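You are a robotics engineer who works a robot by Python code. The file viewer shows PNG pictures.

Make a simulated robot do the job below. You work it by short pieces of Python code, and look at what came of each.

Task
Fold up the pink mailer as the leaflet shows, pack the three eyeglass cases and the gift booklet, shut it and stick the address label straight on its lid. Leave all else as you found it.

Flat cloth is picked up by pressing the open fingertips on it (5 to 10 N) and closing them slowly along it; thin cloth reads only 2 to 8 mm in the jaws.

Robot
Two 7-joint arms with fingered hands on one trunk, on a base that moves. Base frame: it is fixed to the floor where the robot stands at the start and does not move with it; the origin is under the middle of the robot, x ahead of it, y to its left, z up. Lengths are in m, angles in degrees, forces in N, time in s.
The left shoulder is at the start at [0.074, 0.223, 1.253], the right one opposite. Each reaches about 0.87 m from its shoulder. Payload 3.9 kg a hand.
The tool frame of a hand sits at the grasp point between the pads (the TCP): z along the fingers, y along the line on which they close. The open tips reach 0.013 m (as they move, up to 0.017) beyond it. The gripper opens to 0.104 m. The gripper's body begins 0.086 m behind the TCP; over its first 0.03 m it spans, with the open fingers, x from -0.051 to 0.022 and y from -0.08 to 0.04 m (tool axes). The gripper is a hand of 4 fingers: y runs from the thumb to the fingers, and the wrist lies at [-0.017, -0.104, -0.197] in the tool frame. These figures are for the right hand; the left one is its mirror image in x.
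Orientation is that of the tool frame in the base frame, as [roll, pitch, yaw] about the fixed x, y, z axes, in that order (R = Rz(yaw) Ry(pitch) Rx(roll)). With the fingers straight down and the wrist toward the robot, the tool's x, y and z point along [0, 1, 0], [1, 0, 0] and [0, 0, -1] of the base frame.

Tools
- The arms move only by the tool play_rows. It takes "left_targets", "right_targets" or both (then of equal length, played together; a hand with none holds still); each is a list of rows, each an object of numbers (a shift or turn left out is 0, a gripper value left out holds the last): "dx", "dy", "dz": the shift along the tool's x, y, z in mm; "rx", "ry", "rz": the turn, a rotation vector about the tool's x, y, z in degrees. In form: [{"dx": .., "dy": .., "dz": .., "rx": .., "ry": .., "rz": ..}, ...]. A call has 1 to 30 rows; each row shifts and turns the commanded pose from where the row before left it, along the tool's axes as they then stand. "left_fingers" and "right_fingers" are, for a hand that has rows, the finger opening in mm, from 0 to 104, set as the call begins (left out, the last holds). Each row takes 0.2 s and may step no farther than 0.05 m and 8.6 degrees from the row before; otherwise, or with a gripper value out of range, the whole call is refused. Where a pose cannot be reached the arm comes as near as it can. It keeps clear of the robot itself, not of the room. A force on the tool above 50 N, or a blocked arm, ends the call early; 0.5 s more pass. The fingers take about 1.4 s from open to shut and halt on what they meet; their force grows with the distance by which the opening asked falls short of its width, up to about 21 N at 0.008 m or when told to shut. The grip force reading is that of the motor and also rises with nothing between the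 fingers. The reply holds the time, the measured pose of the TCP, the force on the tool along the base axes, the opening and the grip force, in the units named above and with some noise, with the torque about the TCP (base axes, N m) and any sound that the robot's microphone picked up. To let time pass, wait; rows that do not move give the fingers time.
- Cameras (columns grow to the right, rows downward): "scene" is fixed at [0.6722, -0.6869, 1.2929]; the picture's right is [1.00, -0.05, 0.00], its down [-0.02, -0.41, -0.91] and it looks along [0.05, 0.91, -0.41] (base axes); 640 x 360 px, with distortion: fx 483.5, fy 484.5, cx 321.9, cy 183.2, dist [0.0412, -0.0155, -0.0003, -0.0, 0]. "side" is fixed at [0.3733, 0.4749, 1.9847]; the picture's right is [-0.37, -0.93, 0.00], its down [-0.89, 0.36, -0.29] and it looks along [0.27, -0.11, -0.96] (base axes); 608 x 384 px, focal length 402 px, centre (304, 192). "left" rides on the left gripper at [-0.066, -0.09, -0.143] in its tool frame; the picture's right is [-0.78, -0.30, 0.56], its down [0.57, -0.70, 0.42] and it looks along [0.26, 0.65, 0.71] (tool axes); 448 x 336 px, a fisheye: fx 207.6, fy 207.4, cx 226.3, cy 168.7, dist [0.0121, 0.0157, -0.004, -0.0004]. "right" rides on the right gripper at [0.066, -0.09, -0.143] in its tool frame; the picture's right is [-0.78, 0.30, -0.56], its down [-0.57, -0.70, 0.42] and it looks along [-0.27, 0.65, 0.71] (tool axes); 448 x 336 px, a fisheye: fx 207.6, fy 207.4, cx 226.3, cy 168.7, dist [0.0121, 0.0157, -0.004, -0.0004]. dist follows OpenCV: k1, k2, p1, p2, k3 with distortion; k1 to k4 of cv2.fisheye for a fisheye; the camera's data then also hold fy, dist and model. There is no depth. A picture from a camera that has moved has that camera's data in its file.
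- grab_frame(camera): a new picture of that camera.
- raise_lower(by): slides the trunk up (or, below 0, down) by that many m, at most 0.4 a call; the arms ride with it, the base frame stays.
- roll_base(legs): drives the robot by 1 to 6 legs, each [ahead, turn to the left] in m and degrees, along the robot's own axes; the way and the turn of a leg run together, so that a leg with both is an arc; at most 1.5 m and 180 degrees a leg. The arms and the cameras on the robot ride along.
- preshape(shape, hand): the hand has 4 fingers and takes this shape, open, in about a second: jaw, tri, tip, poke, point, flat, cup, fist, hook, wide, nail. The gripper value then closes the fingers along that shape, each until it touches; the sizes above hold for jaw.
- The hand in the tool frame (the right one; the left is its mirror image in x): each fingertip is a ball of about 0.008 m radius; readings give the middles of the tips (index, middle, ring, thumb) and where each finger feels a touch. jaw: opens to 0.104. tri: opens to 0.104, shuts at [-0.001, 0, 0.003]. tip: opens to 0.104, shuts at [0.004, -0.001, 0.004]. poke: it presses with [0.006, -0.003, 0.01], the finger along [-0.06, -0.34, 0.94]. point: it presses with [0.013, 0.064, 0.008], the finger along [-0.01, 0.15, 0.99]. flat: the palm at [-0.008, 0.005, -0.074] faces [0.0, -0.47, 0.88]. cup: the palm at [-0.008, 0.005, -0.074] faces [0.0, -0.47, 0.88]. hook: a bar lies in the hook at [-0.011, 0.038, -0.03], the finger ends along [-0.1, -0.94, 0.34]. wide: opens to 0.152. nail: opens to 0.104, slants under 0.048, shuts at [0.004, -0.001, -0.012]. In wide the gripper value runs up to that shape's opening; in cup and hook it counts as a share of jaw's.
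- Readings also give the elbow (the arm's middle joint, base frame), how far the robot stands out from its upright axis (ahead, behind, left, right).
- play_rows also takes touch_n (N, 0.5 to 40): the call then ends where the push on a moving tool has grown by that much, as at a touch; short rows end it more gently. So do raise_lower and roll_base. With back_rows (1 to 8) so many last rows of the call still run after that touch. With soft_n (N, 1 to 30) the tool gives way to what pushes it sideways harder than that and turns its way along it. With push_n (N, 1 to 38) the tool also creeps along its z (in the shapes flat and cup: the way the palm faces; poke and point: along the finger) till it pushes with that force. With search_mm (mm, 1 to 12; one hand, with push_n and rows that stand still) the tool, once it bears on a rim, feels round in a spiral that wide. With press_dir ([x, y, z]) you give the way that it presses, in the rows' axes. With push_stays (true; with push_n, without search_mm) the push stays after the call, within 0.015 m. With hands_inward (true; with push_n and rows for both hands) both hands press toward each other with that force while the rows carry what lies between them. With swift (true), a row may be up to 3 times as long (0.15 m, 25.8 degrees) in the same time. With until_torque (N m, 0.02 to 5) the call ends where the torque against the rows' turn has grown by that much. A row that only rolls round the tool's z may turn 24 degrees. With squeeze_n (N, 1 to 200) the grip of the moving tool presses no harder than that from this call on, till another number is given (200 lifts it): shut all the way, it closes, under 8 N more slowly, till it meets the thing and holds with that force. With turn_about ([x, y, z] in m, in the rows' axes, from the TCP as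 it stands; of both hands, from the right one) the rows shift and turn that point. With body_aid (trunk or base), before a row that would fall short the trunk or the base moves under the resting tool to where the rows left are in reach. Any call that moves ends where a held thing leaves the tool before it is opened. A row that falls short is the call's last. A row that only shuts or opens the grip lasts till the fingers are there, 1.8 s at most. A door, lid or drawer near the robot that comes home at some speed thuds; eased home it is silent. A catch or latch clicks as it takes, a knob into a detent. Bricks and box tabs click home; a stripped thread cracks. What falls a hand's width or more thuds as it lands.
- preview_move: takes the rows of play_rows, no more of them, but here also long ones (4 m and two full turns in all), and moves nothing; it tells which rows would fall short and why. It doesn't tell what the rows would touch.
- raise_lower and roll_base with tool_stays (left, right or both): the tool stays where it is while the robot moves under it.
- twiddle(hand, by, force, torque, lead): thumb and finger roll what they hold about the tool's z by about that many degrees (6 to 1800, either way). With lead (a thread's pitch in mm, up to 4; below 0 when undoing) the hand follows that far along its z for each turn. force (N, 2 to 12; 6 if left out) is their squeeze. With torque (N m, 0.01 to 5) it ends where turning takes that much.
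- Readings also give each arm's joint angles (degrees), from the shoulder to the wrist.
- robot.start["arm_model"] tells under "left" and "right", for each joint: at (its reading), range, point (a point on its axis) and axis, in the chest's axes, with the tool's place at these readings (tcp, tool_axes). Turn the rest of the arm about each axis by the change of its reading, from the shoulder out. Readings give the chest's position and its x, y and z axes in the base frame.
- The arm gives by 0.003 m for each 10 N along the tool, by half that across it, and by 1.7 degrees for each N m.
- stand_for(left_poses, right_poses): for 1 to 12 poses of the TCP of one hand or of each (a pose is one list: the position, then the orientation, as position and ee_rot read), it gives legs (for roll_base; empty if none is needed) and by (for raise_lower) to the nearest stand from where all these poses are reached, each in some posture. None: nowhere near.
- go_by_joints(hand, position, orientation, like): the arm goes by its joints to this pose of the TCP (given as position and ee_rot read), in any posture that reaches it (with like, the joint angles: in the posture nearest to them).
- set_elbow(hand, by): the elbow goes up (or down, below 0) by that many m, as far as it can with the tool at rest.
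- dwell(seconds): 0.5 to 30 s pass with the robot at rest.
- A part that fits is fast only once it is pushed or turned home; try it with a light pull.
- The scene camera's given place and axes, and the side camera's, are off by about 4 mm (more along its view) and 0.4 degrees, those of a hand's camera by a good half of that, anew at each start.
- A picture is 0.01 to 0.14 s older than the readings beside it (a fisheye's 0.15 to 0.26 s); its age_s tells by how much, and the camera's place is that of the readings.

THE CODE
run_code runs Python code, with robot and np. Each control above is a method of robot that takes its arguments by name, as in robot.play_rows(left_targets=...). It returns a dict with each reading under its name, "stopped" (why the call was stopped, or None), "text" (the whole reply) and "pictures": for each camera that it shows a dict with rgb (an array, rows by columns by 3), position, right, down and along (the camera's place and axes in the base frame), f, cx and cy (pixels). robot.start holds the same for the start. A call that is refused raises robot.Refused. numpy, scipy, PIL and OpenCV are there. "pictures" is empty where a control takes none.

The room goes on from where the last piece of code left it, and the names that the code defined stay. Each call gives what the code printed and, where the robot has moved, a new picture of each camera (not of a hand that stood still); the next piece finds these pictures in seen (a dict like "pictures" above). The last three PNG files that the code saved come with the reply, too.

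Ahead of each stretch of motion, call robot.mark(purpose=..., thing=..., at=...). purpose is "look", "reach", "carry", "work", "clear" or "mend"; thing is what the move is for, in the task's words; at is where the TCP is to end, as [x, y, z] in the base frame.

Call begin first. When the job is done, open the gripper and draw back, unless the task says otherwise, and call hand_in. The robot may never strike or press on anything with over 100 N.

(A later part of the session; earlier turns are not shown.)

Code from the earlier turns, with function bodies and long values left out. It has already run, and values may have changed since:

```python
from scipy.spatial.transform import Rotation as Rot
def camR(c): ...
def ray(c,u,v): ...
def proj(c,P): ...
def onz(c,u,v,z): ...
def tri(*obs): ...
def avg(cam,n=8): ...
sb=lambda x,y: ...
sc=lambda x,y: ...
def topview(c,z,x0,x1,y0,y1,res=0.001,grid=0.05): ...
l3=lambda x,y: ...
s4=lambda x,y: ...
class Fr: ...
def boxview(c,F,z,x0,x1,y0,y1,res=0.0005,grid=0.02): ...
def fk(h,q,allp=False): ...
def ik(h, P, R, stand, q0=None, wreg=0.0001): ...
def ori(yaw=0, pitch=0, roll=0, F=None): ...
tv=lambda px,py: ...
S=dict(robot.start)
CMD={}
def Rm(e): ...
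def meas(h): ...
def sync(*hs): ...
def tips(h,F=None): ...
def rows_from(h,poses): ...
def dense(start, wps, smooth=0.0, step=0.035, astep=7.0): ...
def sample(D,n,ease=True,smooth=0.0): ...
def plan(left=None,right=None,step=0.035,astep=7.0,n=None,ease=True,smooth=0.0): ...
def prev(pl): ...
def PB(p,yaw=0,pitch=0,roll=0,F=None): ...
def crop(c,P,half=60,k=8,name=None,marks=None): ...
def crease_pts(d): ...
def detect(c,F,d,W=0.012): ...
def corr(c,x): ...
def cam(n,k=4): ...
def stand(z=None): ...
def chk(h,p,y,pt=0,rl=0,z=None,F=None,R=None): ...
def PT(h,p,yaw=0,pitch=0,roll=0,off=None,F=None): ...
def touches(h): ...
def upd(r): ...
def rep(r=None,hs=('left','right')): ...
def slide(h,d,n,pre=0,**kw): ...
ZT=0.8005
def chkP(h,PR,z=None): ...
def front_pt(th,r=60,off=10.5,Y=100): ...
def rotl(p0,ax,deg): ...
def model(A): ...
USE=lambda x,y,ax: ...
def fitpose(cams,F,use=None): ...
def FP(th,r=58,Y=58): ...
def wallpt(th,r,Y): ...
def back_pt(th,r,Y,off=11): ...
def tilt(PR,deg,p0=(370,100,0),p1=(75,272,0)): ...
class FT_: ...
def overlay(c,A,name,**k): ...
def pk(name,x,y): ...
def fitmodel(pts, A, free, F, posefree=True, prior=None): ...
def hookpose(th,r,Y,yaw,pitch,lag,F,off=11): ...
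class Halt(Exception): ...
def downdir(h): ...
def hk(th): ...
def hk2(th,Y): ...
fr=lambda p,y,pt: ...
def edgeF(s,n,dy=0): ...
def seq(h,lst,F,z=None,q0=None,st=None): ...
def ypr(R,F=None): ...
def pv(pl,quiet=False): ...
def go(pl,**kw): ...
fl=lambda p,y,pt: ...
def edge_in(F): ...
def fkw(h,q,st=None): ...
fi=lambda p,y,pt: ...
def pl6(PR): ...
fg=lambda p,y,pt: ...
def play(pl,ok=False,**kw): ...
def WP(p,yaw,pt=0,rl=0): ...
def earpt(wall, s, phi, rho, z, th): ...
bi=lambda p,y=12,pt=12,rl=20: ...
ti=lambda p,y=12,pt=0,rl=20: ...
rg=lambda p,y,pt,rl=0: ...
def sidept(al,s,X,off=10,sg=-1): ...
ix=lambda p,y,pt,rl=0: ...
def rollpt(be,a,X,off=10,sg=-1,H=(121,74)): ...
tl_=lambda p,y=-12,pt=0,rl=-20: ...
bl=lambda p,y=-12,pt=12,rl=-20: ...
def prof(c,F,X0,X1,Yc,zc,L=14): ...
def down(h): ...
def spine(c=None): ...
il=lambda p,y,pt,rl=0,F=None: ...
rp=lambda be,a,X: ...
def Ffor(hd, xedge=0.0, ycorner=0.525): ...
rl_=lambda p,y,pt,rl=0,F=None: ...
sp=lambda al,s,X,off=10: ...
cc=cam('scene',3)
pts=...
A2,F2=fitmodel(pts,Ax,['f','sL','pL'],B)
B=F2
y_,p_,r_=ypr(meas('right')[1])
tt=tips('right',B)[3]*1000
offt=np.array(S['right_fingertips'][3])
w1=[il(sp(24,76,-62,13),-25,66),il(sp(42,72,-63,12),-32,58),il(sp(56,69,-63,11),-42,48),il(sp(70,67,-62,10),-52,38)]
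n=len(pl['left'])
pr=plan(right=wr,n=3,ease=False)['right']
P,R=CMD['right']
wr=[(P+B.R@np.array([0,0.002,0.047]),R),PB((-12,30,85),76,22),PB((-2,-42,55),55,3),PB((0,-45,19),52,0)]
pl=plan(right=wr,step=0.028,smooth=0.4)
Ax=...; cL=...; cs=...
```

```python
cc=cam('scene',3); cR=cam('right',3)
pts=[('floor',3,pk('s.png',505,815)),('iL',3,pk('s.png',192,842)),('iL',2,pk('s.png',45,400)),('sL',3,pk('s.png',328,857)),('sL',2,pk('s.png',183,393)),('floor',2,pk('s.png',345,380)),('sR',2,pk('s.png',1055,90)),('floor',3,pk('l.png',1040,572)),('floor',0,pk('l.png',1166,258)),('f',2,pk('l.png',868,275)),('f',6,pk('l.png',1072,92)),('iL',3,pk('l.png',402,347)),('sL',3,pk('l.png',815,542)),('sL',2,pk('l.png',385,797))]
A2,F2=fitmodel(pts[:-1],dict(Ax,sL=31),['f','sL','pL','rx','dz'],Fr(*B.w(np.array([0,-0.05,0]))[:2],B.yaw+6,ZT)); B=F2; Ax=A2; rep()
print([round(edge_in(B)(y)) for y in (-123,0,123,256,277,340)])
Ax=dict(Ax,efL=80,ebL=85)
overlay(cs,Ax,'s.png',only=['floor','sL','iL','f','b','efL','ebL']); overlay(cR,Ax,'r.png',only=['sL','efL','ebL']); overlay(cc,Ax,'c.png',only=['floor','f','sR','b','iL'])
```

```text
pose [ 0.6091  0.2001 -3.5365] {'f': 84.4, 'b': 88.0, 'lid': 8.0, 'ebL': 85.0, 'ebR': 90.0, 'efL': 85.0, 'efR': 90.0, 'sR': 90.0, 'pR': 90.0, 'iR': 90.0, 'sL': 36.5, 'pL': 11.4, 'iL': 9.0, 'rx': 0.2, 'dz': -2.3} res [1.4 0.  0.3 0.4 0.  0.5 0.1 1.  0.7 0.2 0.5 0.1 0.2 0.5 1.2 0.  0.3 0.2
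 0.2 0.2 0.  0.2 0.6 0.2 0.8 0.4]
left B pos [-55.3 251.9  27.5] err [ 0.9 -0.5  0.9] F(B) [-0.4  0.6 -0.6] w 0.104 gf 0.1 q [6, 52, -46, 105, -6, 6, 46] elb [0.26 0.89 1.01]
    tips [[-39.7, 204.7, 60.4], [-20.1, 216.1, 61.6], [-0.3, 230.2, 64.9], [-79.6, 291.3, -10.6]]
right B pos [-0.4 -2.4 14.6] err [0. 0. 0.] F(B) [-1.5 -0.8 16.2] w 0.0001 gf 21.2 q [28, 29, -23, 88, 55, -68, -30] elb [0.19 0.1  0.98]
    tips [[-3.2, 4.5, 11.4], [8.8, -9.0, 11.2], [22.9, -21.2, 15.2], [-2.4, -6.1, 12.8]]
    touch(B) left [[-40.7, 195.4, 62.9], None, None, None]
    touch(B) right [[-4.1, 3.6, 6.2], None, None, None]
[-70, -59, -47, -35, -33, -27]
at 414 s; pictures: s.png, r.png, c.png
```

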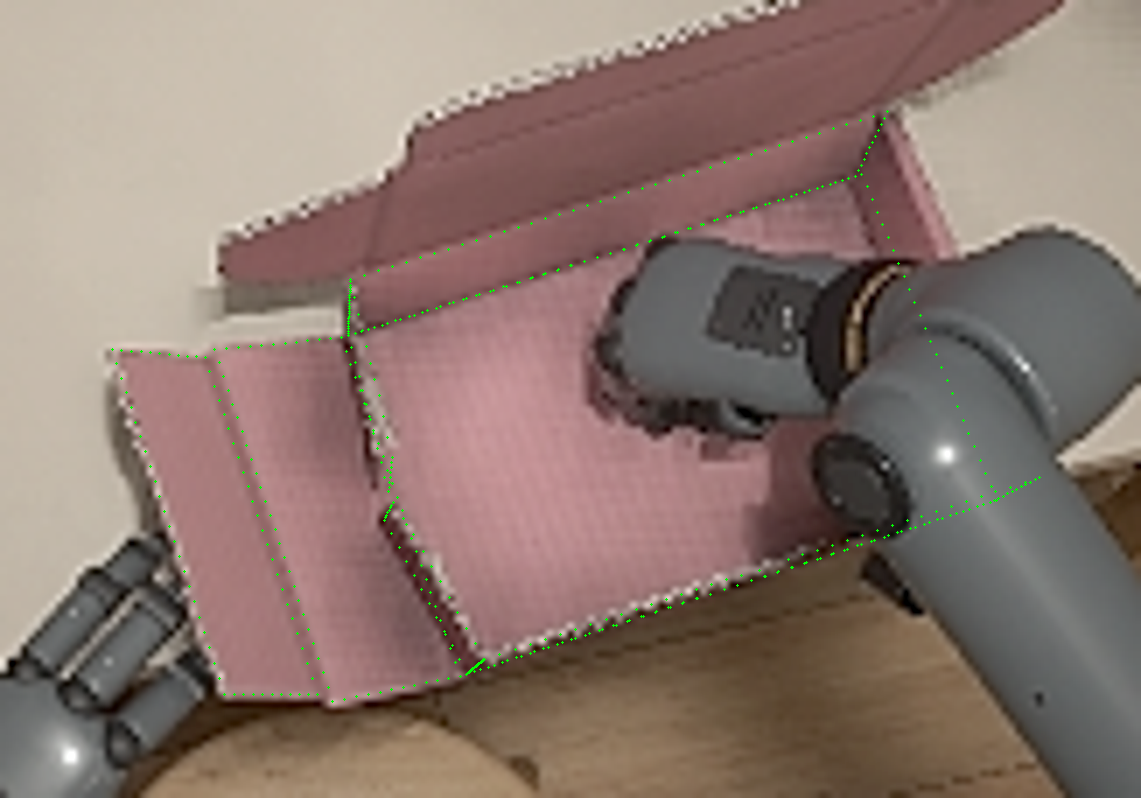

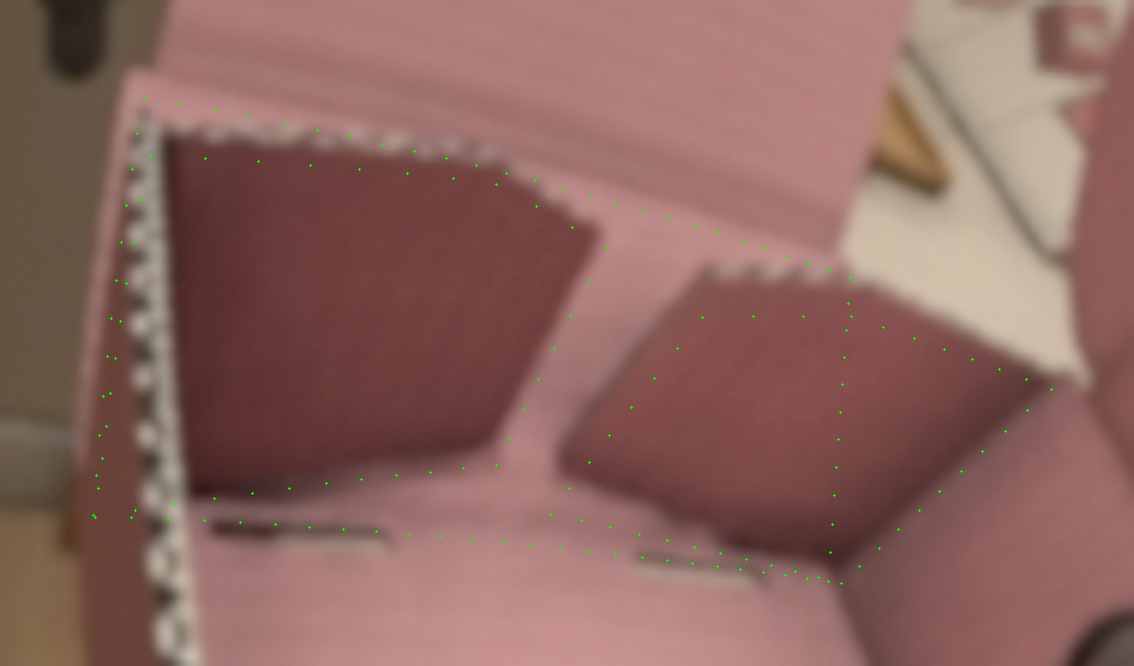

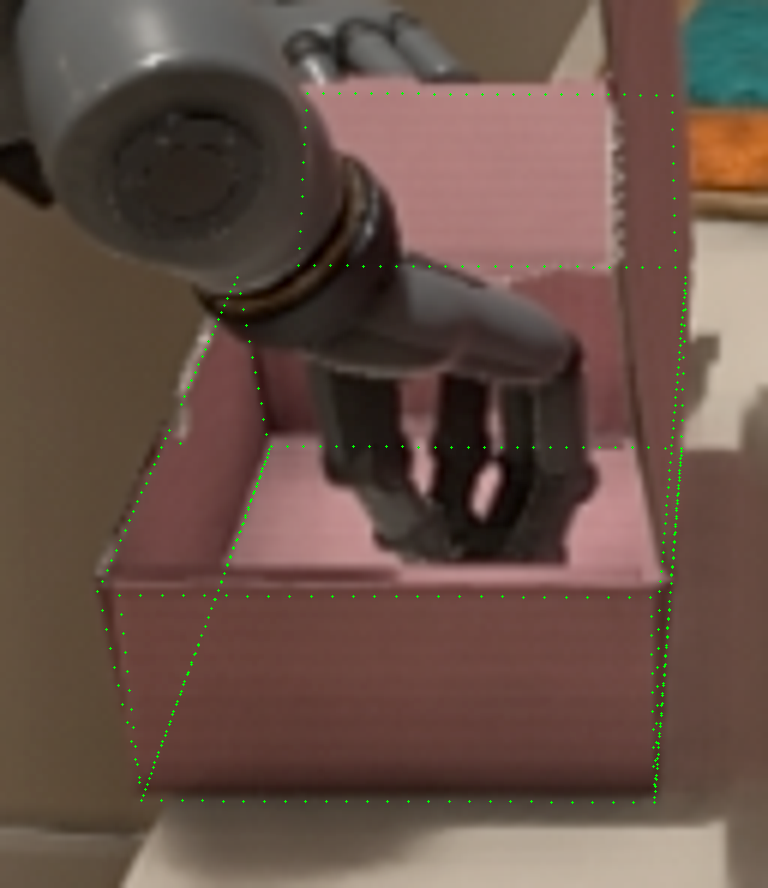

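```python
sync(); Ax=dict(Ax,rx=0,dz=0)
def wallpt(al,be,a,X,off=10):
    A_=np.radians(al); g=np.radians(al+be)
    return (X,123+75*np.cos(A_)+a*np.cos(g)+off*np.sin(g),1.5+75*np.sin(A_)+a*np.sin(g)-off*np.cos(g))
P,R=CMD['right']; Q=Rot.from_rotvec(B.R[:,0]*np.radians(15)).as_matrix()
wr=[(P+B.R@np.array([0,-0.002,0.001]),Q@R)]
w1=[il(wallpt(50,26,24,-38),-62,35),il(wallpt(65,30,30,-32),-68,28),il(wallpt(80,36,42,-24),-74,20),il(wallpt(89,45,52,-18),-77,15)]
pl=plan(left=w1,step=0.013,astep=5,ease=False); n=len(pl['left'])
pr=plan(right=wr,n=4,ease=False)['right']; pl['right']=pr+[pr[-1]]*(n-4)
robot.mark(purpose='work',thing='left side wall of the mailer',at=w1[-1][0].tolist())
r=go(pl,hold=1)
Ax=dict(Ax,sL=89,pL=22,iL=22,efL=90,ebL=90)
cs=cam('side',2); overlay(cs,Ax,'s.png',only=['floor','sL','iL','f','b']); cL=cam('left',2); overlay(cL,Ax,'l.png',only=['sL','iL','f']); cR=cam('right',2); overlay(cR,Ax,'r.png',only=['sL','iL','efL','ebL'])
```

```text
t 417.2 stopped: None
  | left_touch: [[-0.017, 0.065, 0.0082], -, -, -]
  | right_touch: [-, -, [-0.0335, 0.002, 0.0086], -]
  | left joints allow a turn about the tool's z of: [360.0, -170.0]
  | right joints allow a turn about the tool's z of: [120.0, -50.0]
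left B pos [-20.2 155.  109.3] err [-1.   1.4  1.7] F(B) [0.6 0.4 0.9] w 0.1047 gf 0.0 q [87, 56, -114, 99, 11, 9, 76] elb [0.45 0.78 1.24]
    tips [[-18.5, 96.6, 120.7], [3.9, 100.6, 121.4], [27.5, 106.3, 124.9], [-33.1, 211.2, 92.4]]
right B pos [ 1.1 -3.4 16.1] err [1.5 1.  0.5] F(B) [ 1.  -2.1 14.9] w 0.0001 gf 21.1 q [27, 28, -15, 82, 71, -68, -39] elb [0.19 0.1  0.98]
    tips [[-2.3, 4.4, 13.7], [10.2, -8.6, 13.0], [24.5, -21.7, 12.2], [0.1, -5.4, 15.1]]
    touch(B) left [[-22.1, 88.0, 118.4], None, None, None]
    touch(B) right [None, None, [26.7, -22.5, 2.7], None]
at 417 s; pictures: scene, right, left, side, s.png, l.png, r.png
```

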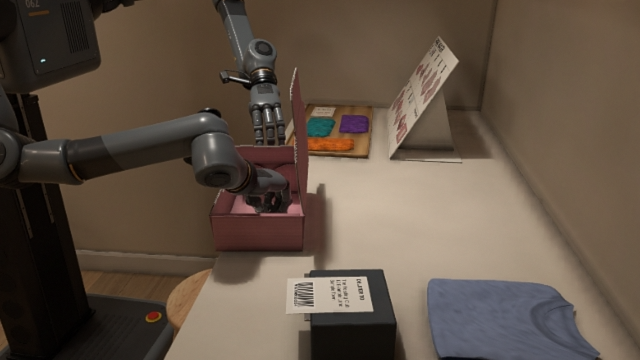

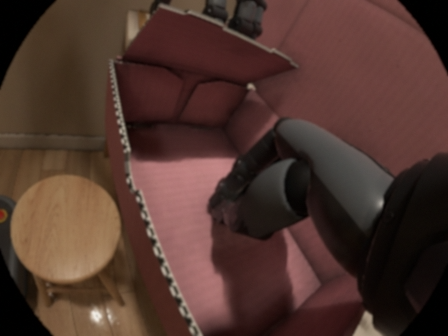

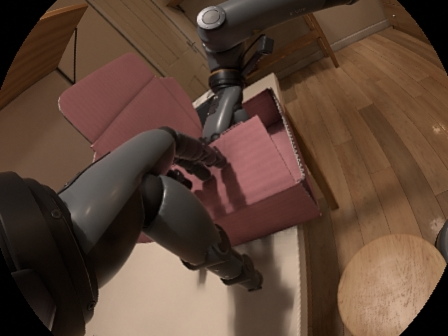

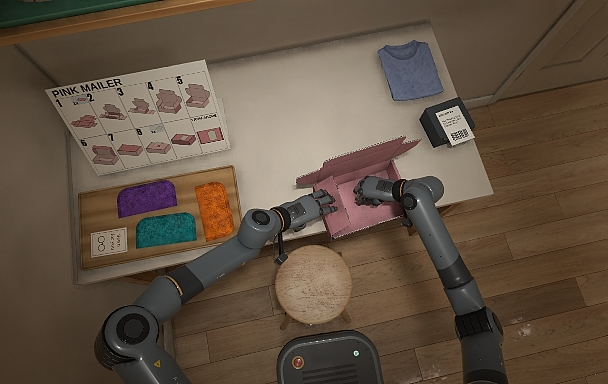

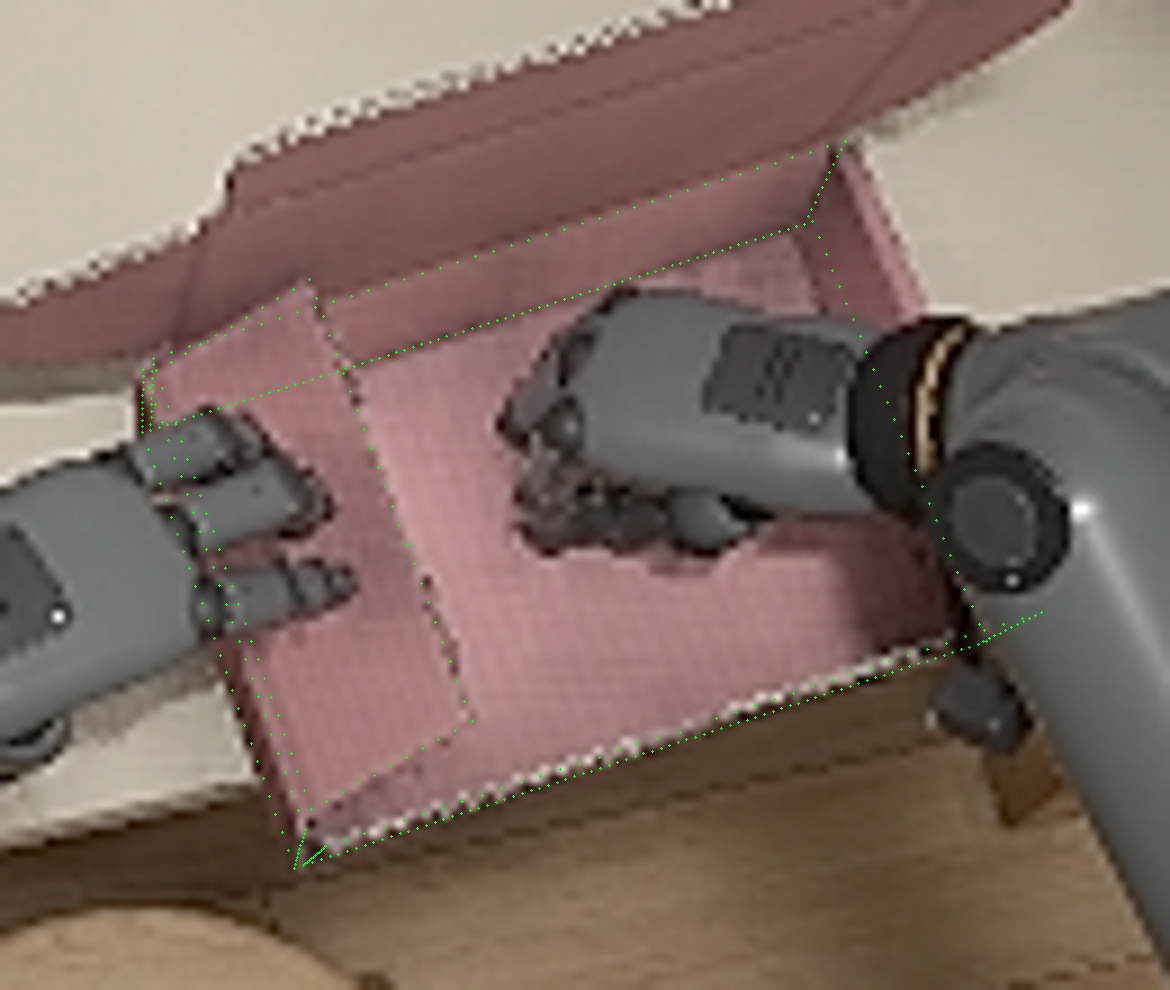

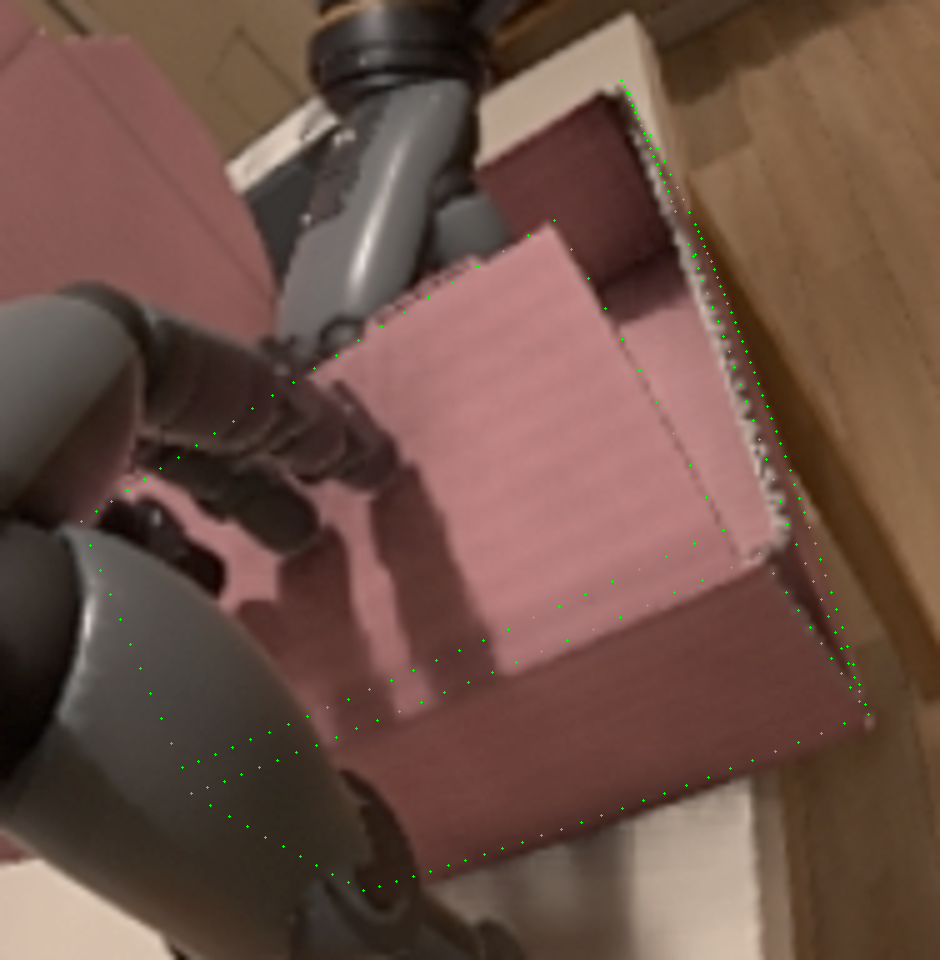

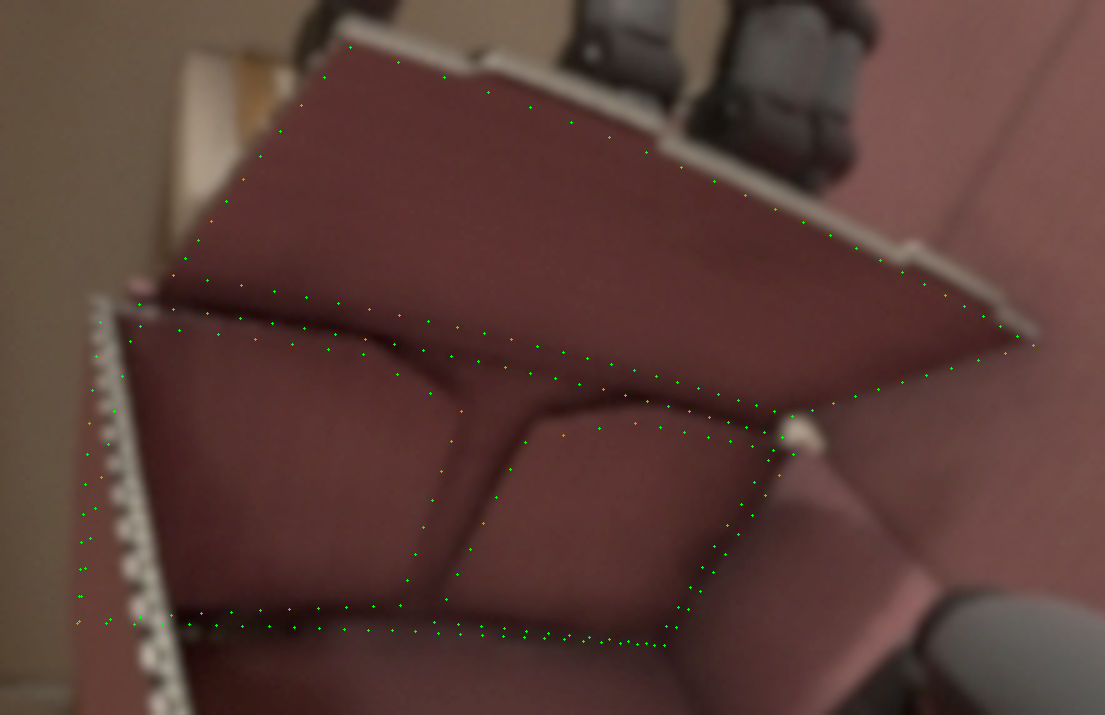

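```python
sync('left')
rp=lambda be,a,X: rollpt(be,a,X,sg=1,H=(122,74))
w1=[il(rp(60,55,-17),-79,13),il(rp(75,54,-17),-81,10),il(rp(84,53,-17),-82,7)]
w2=[PB((-7,104,90),-84,2)]; w3=[PB((-6,103,69),-84,0)]
if pv(plan(left=w1+w2+w3+[PB((-6,108,46),-84,0),PB((-6,119,26),-87,0)],step=0.02)):
    robot.mark(purpose='work',thing='left inner panel of the mailer',at=PB((-6,119,24))[0].tolist())
    r=go(plan(left=w1,step=0.01,ease=False),show=False)
    r=go(plan(left=w2,n=3,ease=False),lf=54,show=False,ok=True); print(r['stopped'])
    r=go(plan(left=w3,n=3,ease=False),hold=1); rep(None,('right',))
    Ax=dict(Ax,sL=89,pL=55,iL=55)
    cs=cam('side',2); overlay(cs,Ax,'s.png',only=['floor','sL','iL','f','b']); cL=cam('left',2); overlay(cL,Ax,'l.png',only=['sL','iL','f']); cR=cam('right',2); overlay(cR,Ax,'r.png',only=['sL','iL','efL','ebL'])
```

```text
8 rows; every row is in reach
None
t 420.7 stopped: None
  | left_touch: [-, [0.0166, 0.0335, 0.0126], -, -]
  | right_touch: [-, -, [-0.0338, 0.002, 0.0078], -]
  | left joints allow a turn about the tool's z of: [50.0, -160.0]
left B pos [ -6.6 103.1  66.8] err [-0.6  0.1 -2.2] F(B) [-0.4  0.2  3.4] w 0.0541 gf 0.1 q [102, 30, -134, 78, 15, 21, 89] elb [0.46 0.64 1.27]
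    tips [[-12.6, 66.8, 62.8], [8.9, 69.0, 63.6], [29.7, 71.3, 66.9], [-10.4, 138.1, 63.6]]
    touch(B) left [None, [13.3, 71.4, 54.3], None, None]
right B pos [ 1.  -3.3 16.1] err [1.4 1.1 0.5] F(B) [ 1.5 -1.5 14.5] w 0.0001 gf 20.9 q [27, 28, -15, 82, 71, -68, -39] elb [0.19 0.1  0.98]
    tips [[-2.4, 4.5, 13.7], [10.1, -8.5, 13.0], [24.4, -21.6, 12.2], [0.0, -5.3, 15.1]]
    touch(B) right [None, None, [26.8, -22.8, 3.4], None]
at 421 s; pictures: scene, left, side, s.png, l.png, r.png
```

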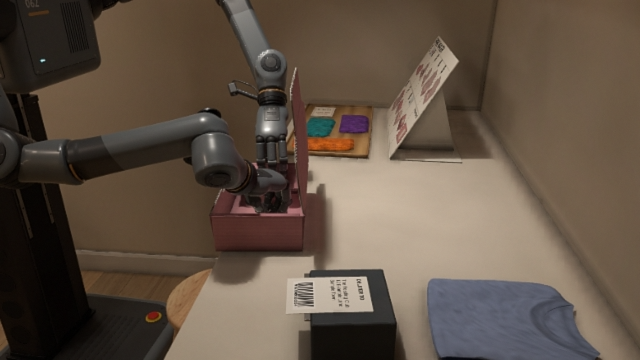

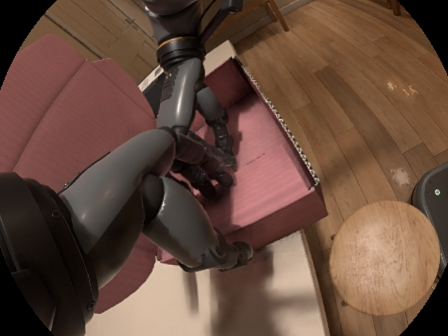

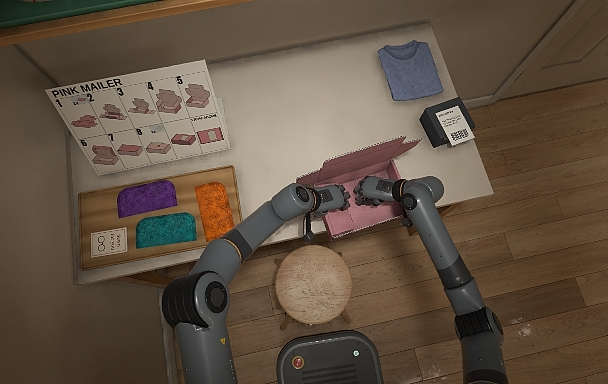

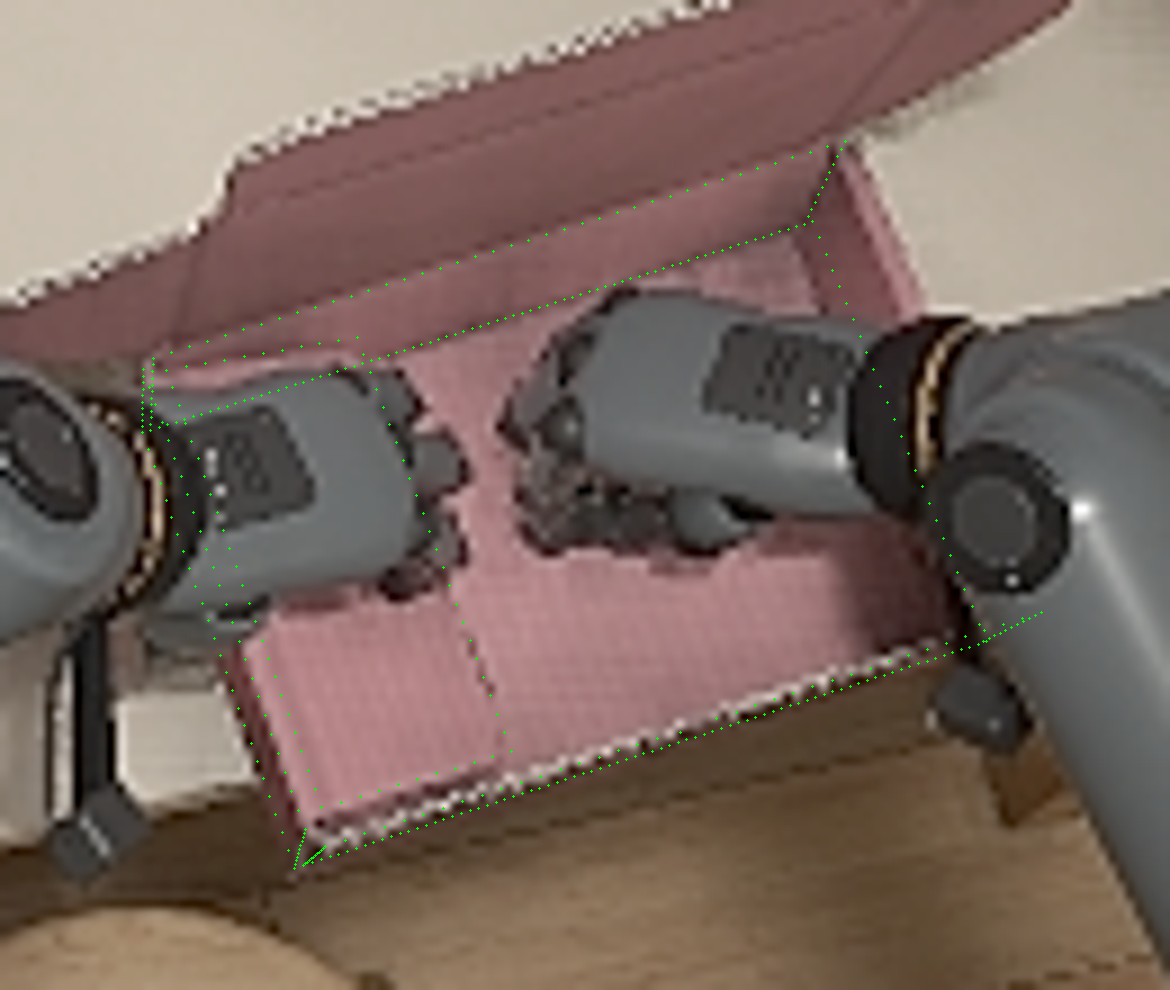

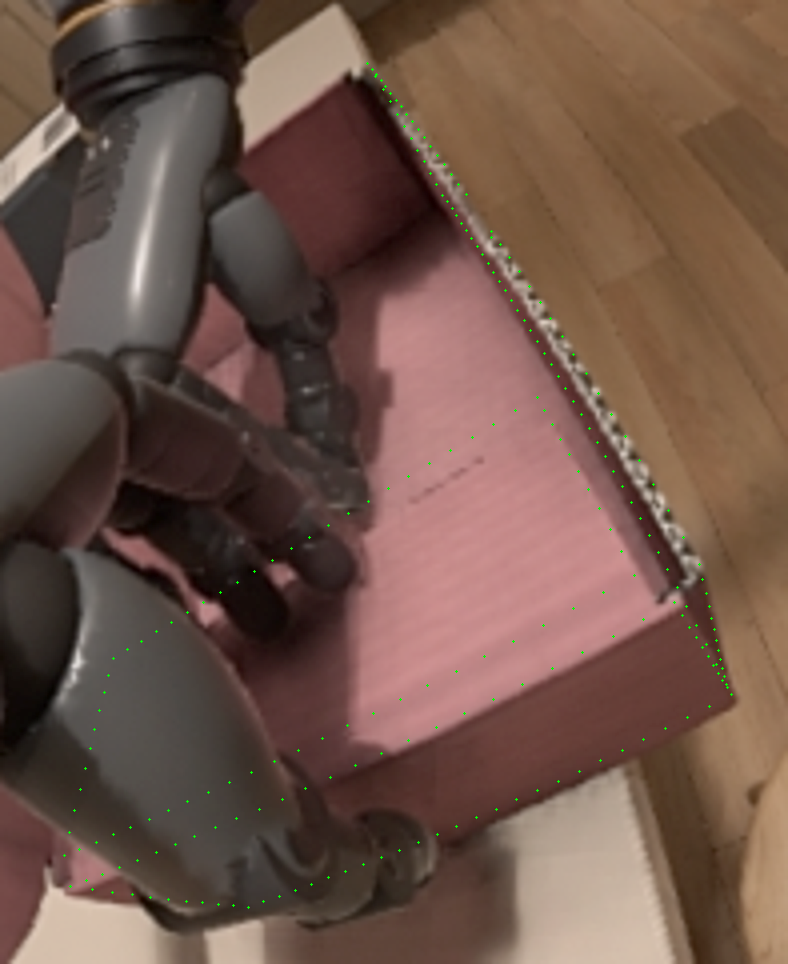

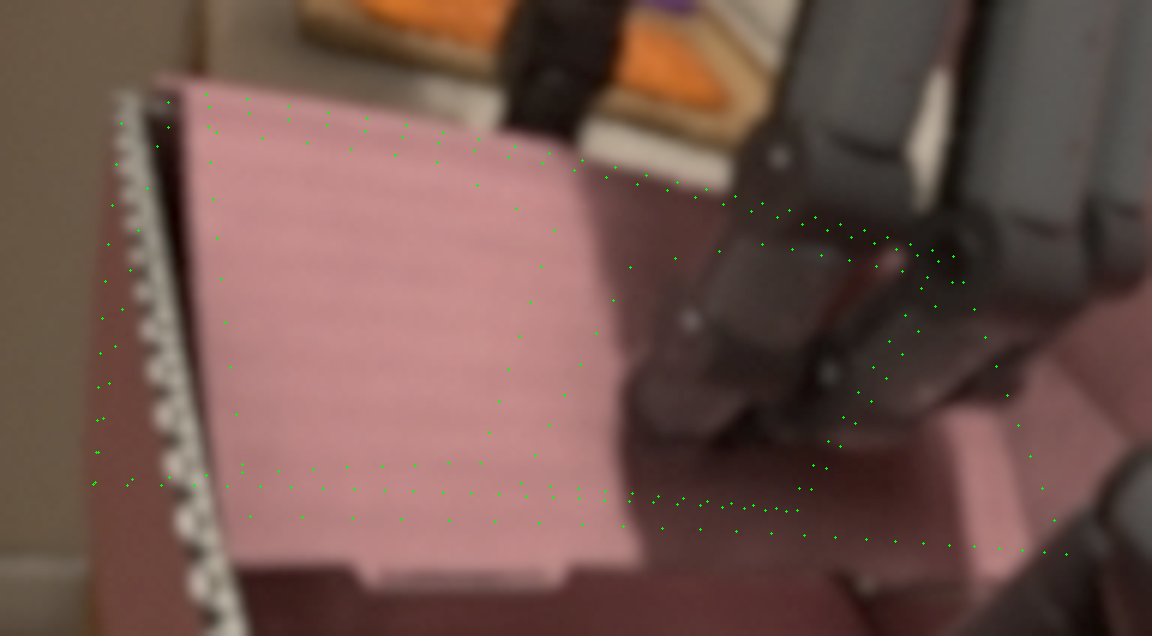

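```python
sync('left')
r=go(plan(left=[PB((-6,104,58),-84,0),PB((-6,108,45),-85,0)],n=3,ease=False),lf=38,show=False,ok=True); print(r['stopped'],r.get('heard'))
r=go(plan(left=[PB((-5,113,33),-86,0),PB((-5,119,24),-87,0)],n=3,ease=False),lf=0,squeeze_n=7,hold=4,ok=True); rep(None,('right',))
Ax=dict(Ax,sL=90,pL=70,iL=110)
cs=cam('side',2); overlay(cs,Ax,'s.png',only=['floor','sL','iL','f','b']); cL=cam('left',2); overlay(cL,Ax,'l.png',only=['sL','iL','f']); cR=cam('right',2); overlay(cR,Ax,'r.png',only=['sL','iL','efL','ebL'])
```

```text
None None
t 423.0 stopped: stopped in row 4 (left hand): the held thing left the tool; the commanded pose is now the measured one
  | left_touch: [[-0.0079, 0.0161, 0.0065], [0.0117, 0.0161, 0.0047], -, [-0.0012, -0.0113, 0.0019]]
  | left joints allow a turn about the tool's z of: [50.0, -170.0]
  | stopped in row 4 (left hand): the held thing left the tool; the commanded pose is now the measured one
left B pos [ -4.9 114.9  27.7] err [0. 0. 0.] F(B) [-0.  -1.4  0.9] w 0.0286 gf 7.1 q [96, 30, -132, 74, 14, 22, 84] elb [0.47 0.65 1.24]
    tips [[-12.6, 93.1, 23.5], [7.5, 94.1, 24.9], [28.7, 92.3, 28.0], [-6.0, 133.4, 26.2]]
    touch(B) left [[-11.8, 98.4, 21.2], [7.8, 99.5, 23.0], None, [-6.7, 126.1, 25.8]]
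right B pos [ 0.9 -3.9 16.1] err [1.3 0.6 0.5] F(B) [-1.2  0.6  3.4] w 0.0001 gf 21.2 q [27, 28, -15, 83, 70, -68, -39] elb [0.19 0.1  0.98]
    tips [[-0.8, 5.8, 14.1], [10.3, -9.4, 12.0], [24.3, -22.1, 12.4], [-0.1, -5.8, 15.1]]
at 423 s; pictures: scene, left, side, s.png, l.png, r.png
```

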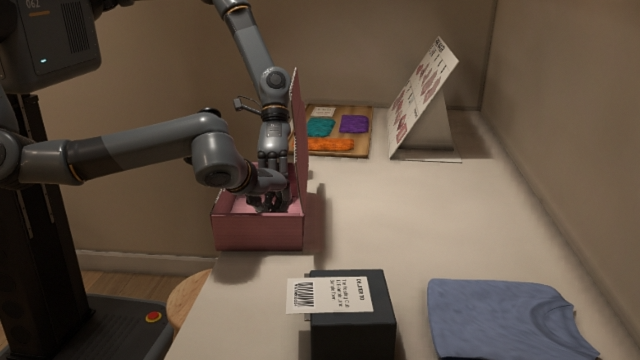

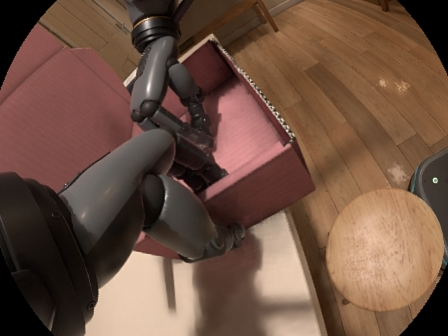

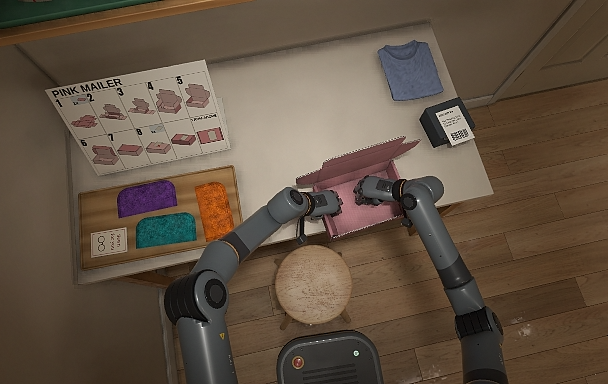

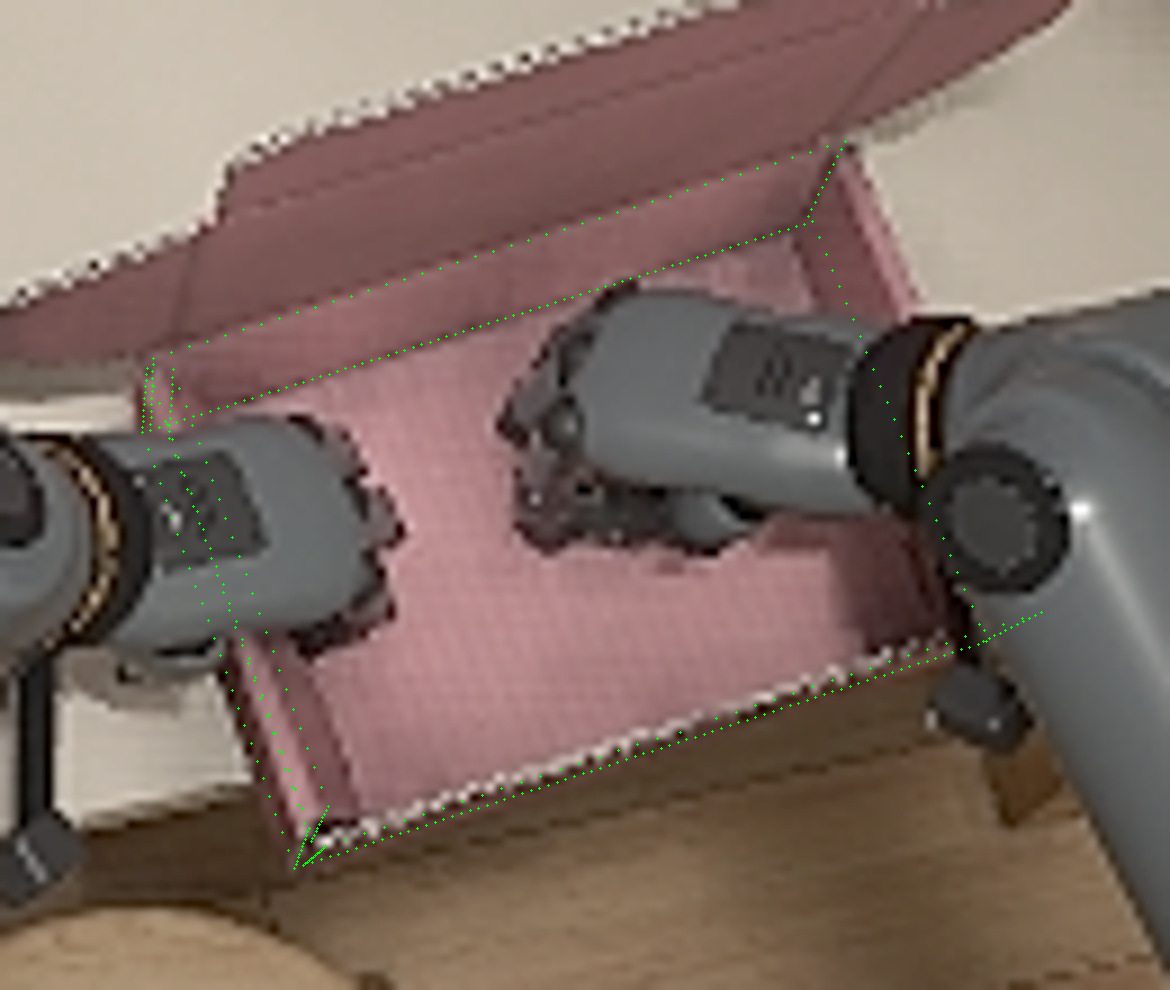

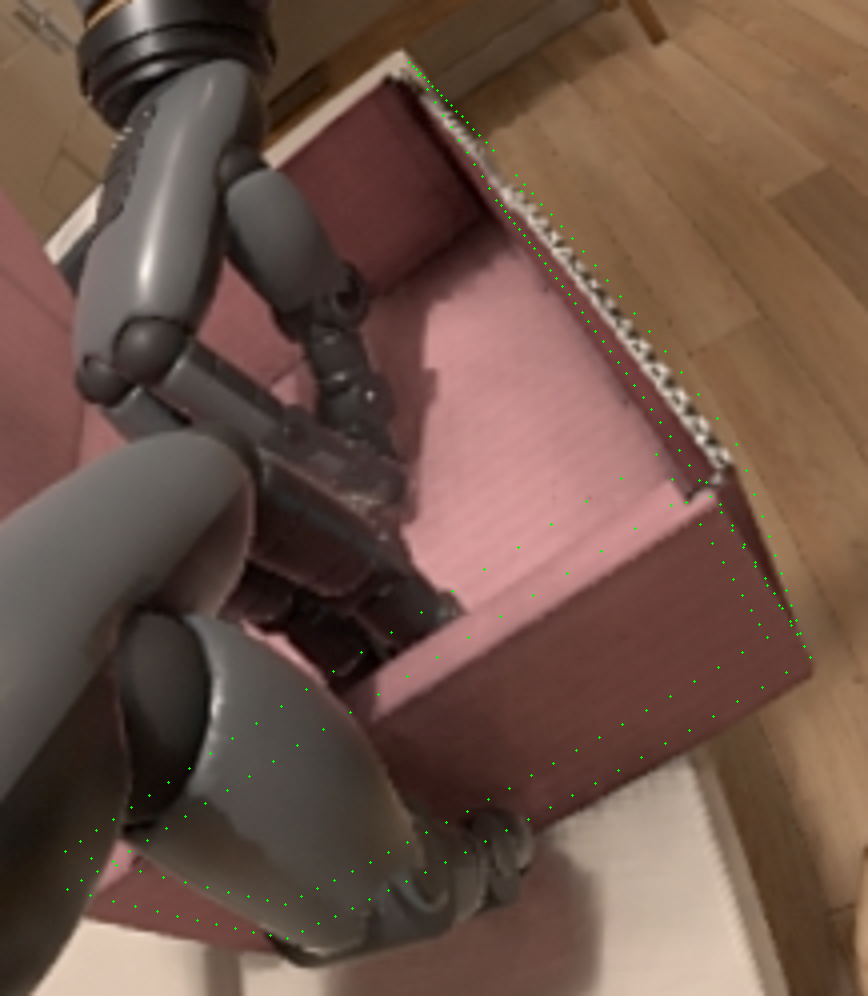

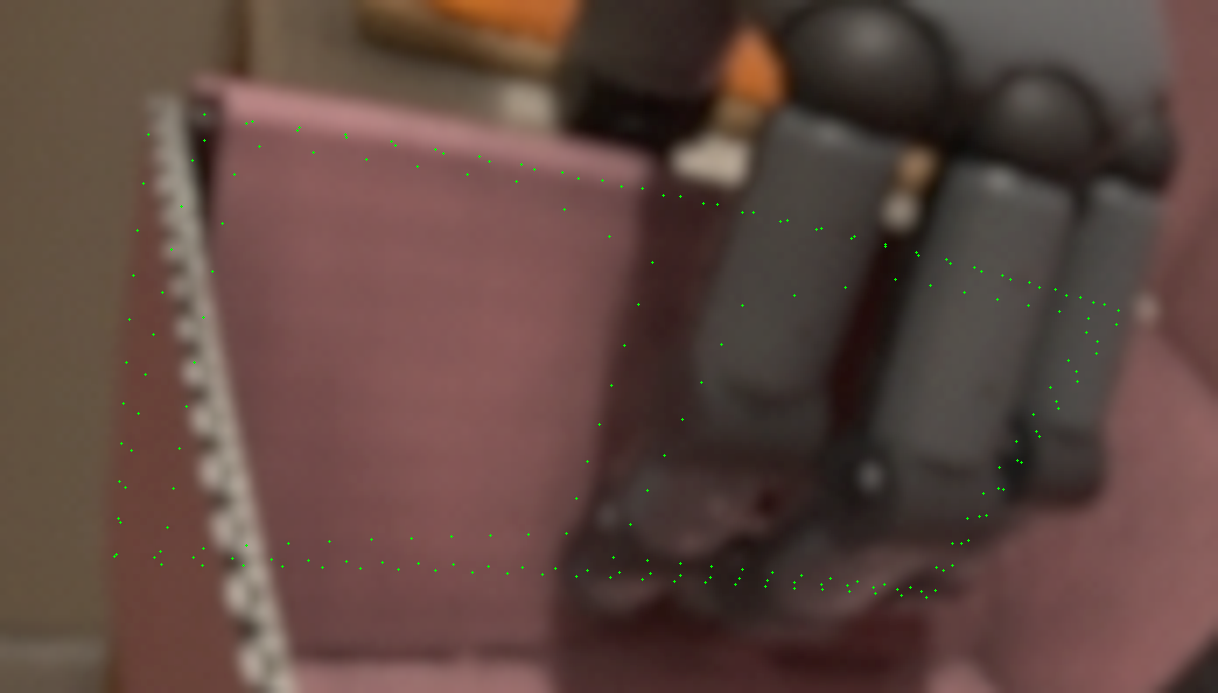

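```python
sync()
r=go(plan(left=[PB((-5,119,24),-87,0)],n=2,ease=False),lf=0,squeeze_n=12,hold=5,ok=True)
cR=cam('right',2); overlay(cR,Ax,'r.png',only=['sL','iL'])
```

```text
t 424.6 stopped: None
  | left_mean force: [-1.01, -3.51, 5.5]
  | left_touch: [[-0.0083, 0.0145, 0.0049], [0.0114, 0.0159, 0.0052], [0.0321, 0.016, 0.0017], [-0.0012, -0.0097, 0.0014]]
  | right_mean force: [0.2, 0.86, 2.69]
  | left joints allow a turn about the tool's z of: [40.0, -170.0]
left B pos [ -5.2 116.6  28.5] err [-0.2 -2.4  4.5] F(B) [-1.3 -4.3  5.6] w 0.0252 gf 12.2 q [95, 30, -132, 74, 14, 22, 84] elb [0.47 0.65 1.23]
    tips [[-13.3, 96.7, 24.8], [7.4, 95.8, 24.4], [26.9, 96.6, 29.1], [-5.8, 132.3, 26.4]]
    touch(B) left [[-12.6, 101.6, 23.6], [7.1, 101.4, 23.4], [27.8, 102.4, 26.9], [-6.9, 126.2, 27.1]]
at 425 s; pictures: scene, left, side, r.png
```

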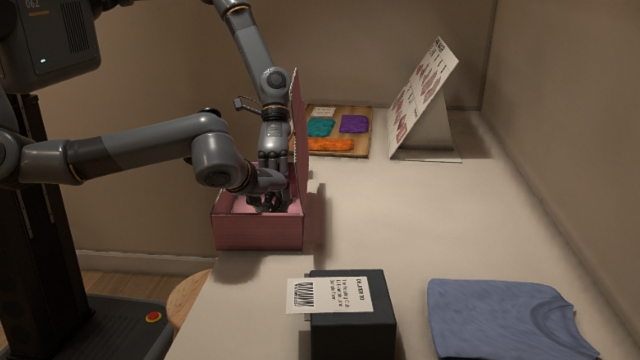

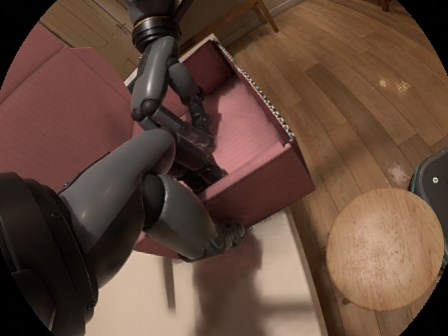

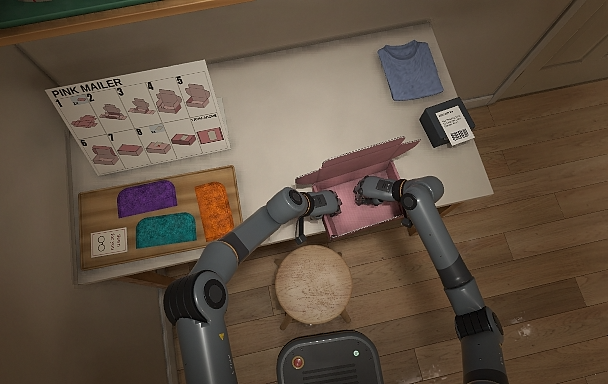

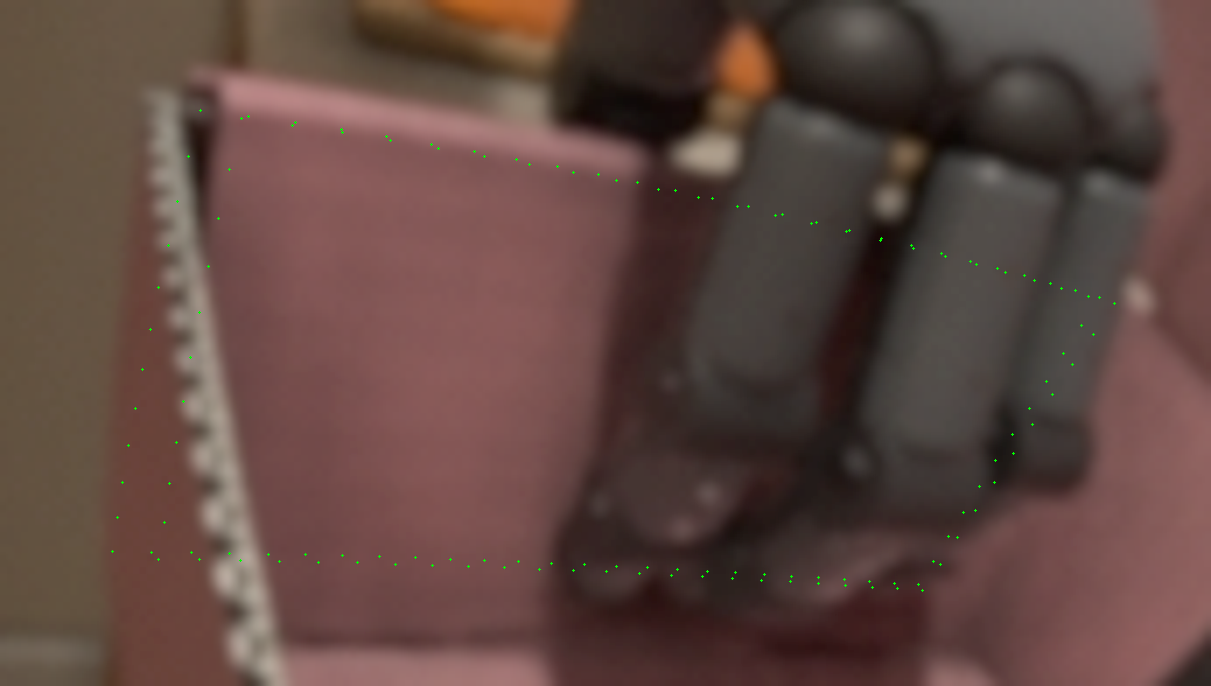

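```python
r=go(plan(left=[PB((-5,119,30),-87,0)],n=2,ease=False),lf=0,squeeze_n=200,hold=5,ok=True); rep(None,('right',))
cR=cam('right',2); overlay(cR,Ax,'r.png',only=['sL','iL'])
```

```text
t 426.5 stopped: None
  | left_mean force: [0.06, 1.95, -1.99]
  | left_touch: [[-0.0066, 0.0062, 0.0034], [0.0121, 0.0068, 0.0033], -, [-0.0007, -0.0033, 0.0008]]
  | right_mean force: [-0.45, -0.71, 4.6]
  | right_touch: [-, -, [-0.0337, 0.002, 0.0096], -]
  | left joints allow a turn about the tool's z of: [50.0, -170.0]
left B pos [ -3.4 119.6  29.1] err [ 1.6  0.6 -0.9] F(B) [-0.2  2.4 -2.2] w 0.0117 gf 20.8 q [96, 30, -132, 74, 14, 22, 84] elb [0.47 0.65 1.24]
    tips [[-10.7, 107.4, 26.3], [8.6, 106.8, 26.0], [28.7, 105.7, 30.0], [-4.9, 129.0, 28.2]]
    touch(B) left [[-9.7, 113.0, 25.7], [9.0, 113.5, 25.8], None, [-4.3, 122.9, 28.3]]
right B pos [ 2.2 -4.8 15.9] err [ 1.4 -0.9 -0.2] F(B) [ 0.9 -1.3  4.8] w 0.0001 gf 20.9 q [27, 28, -15, 83, 70, -68, -39] elb [0.19 0.1  0.98]
    tips [[0.6, 4.9, 13.9], [11.7, -10.3, 11.8], [25.6, -23.1, 12.2], [1.3, -6.7, 14.9]]
    touch(B) right [None, None, [28.1, -23.8, 1.7], None]
at 426 s; pictures: scene, left, side, r.png
```

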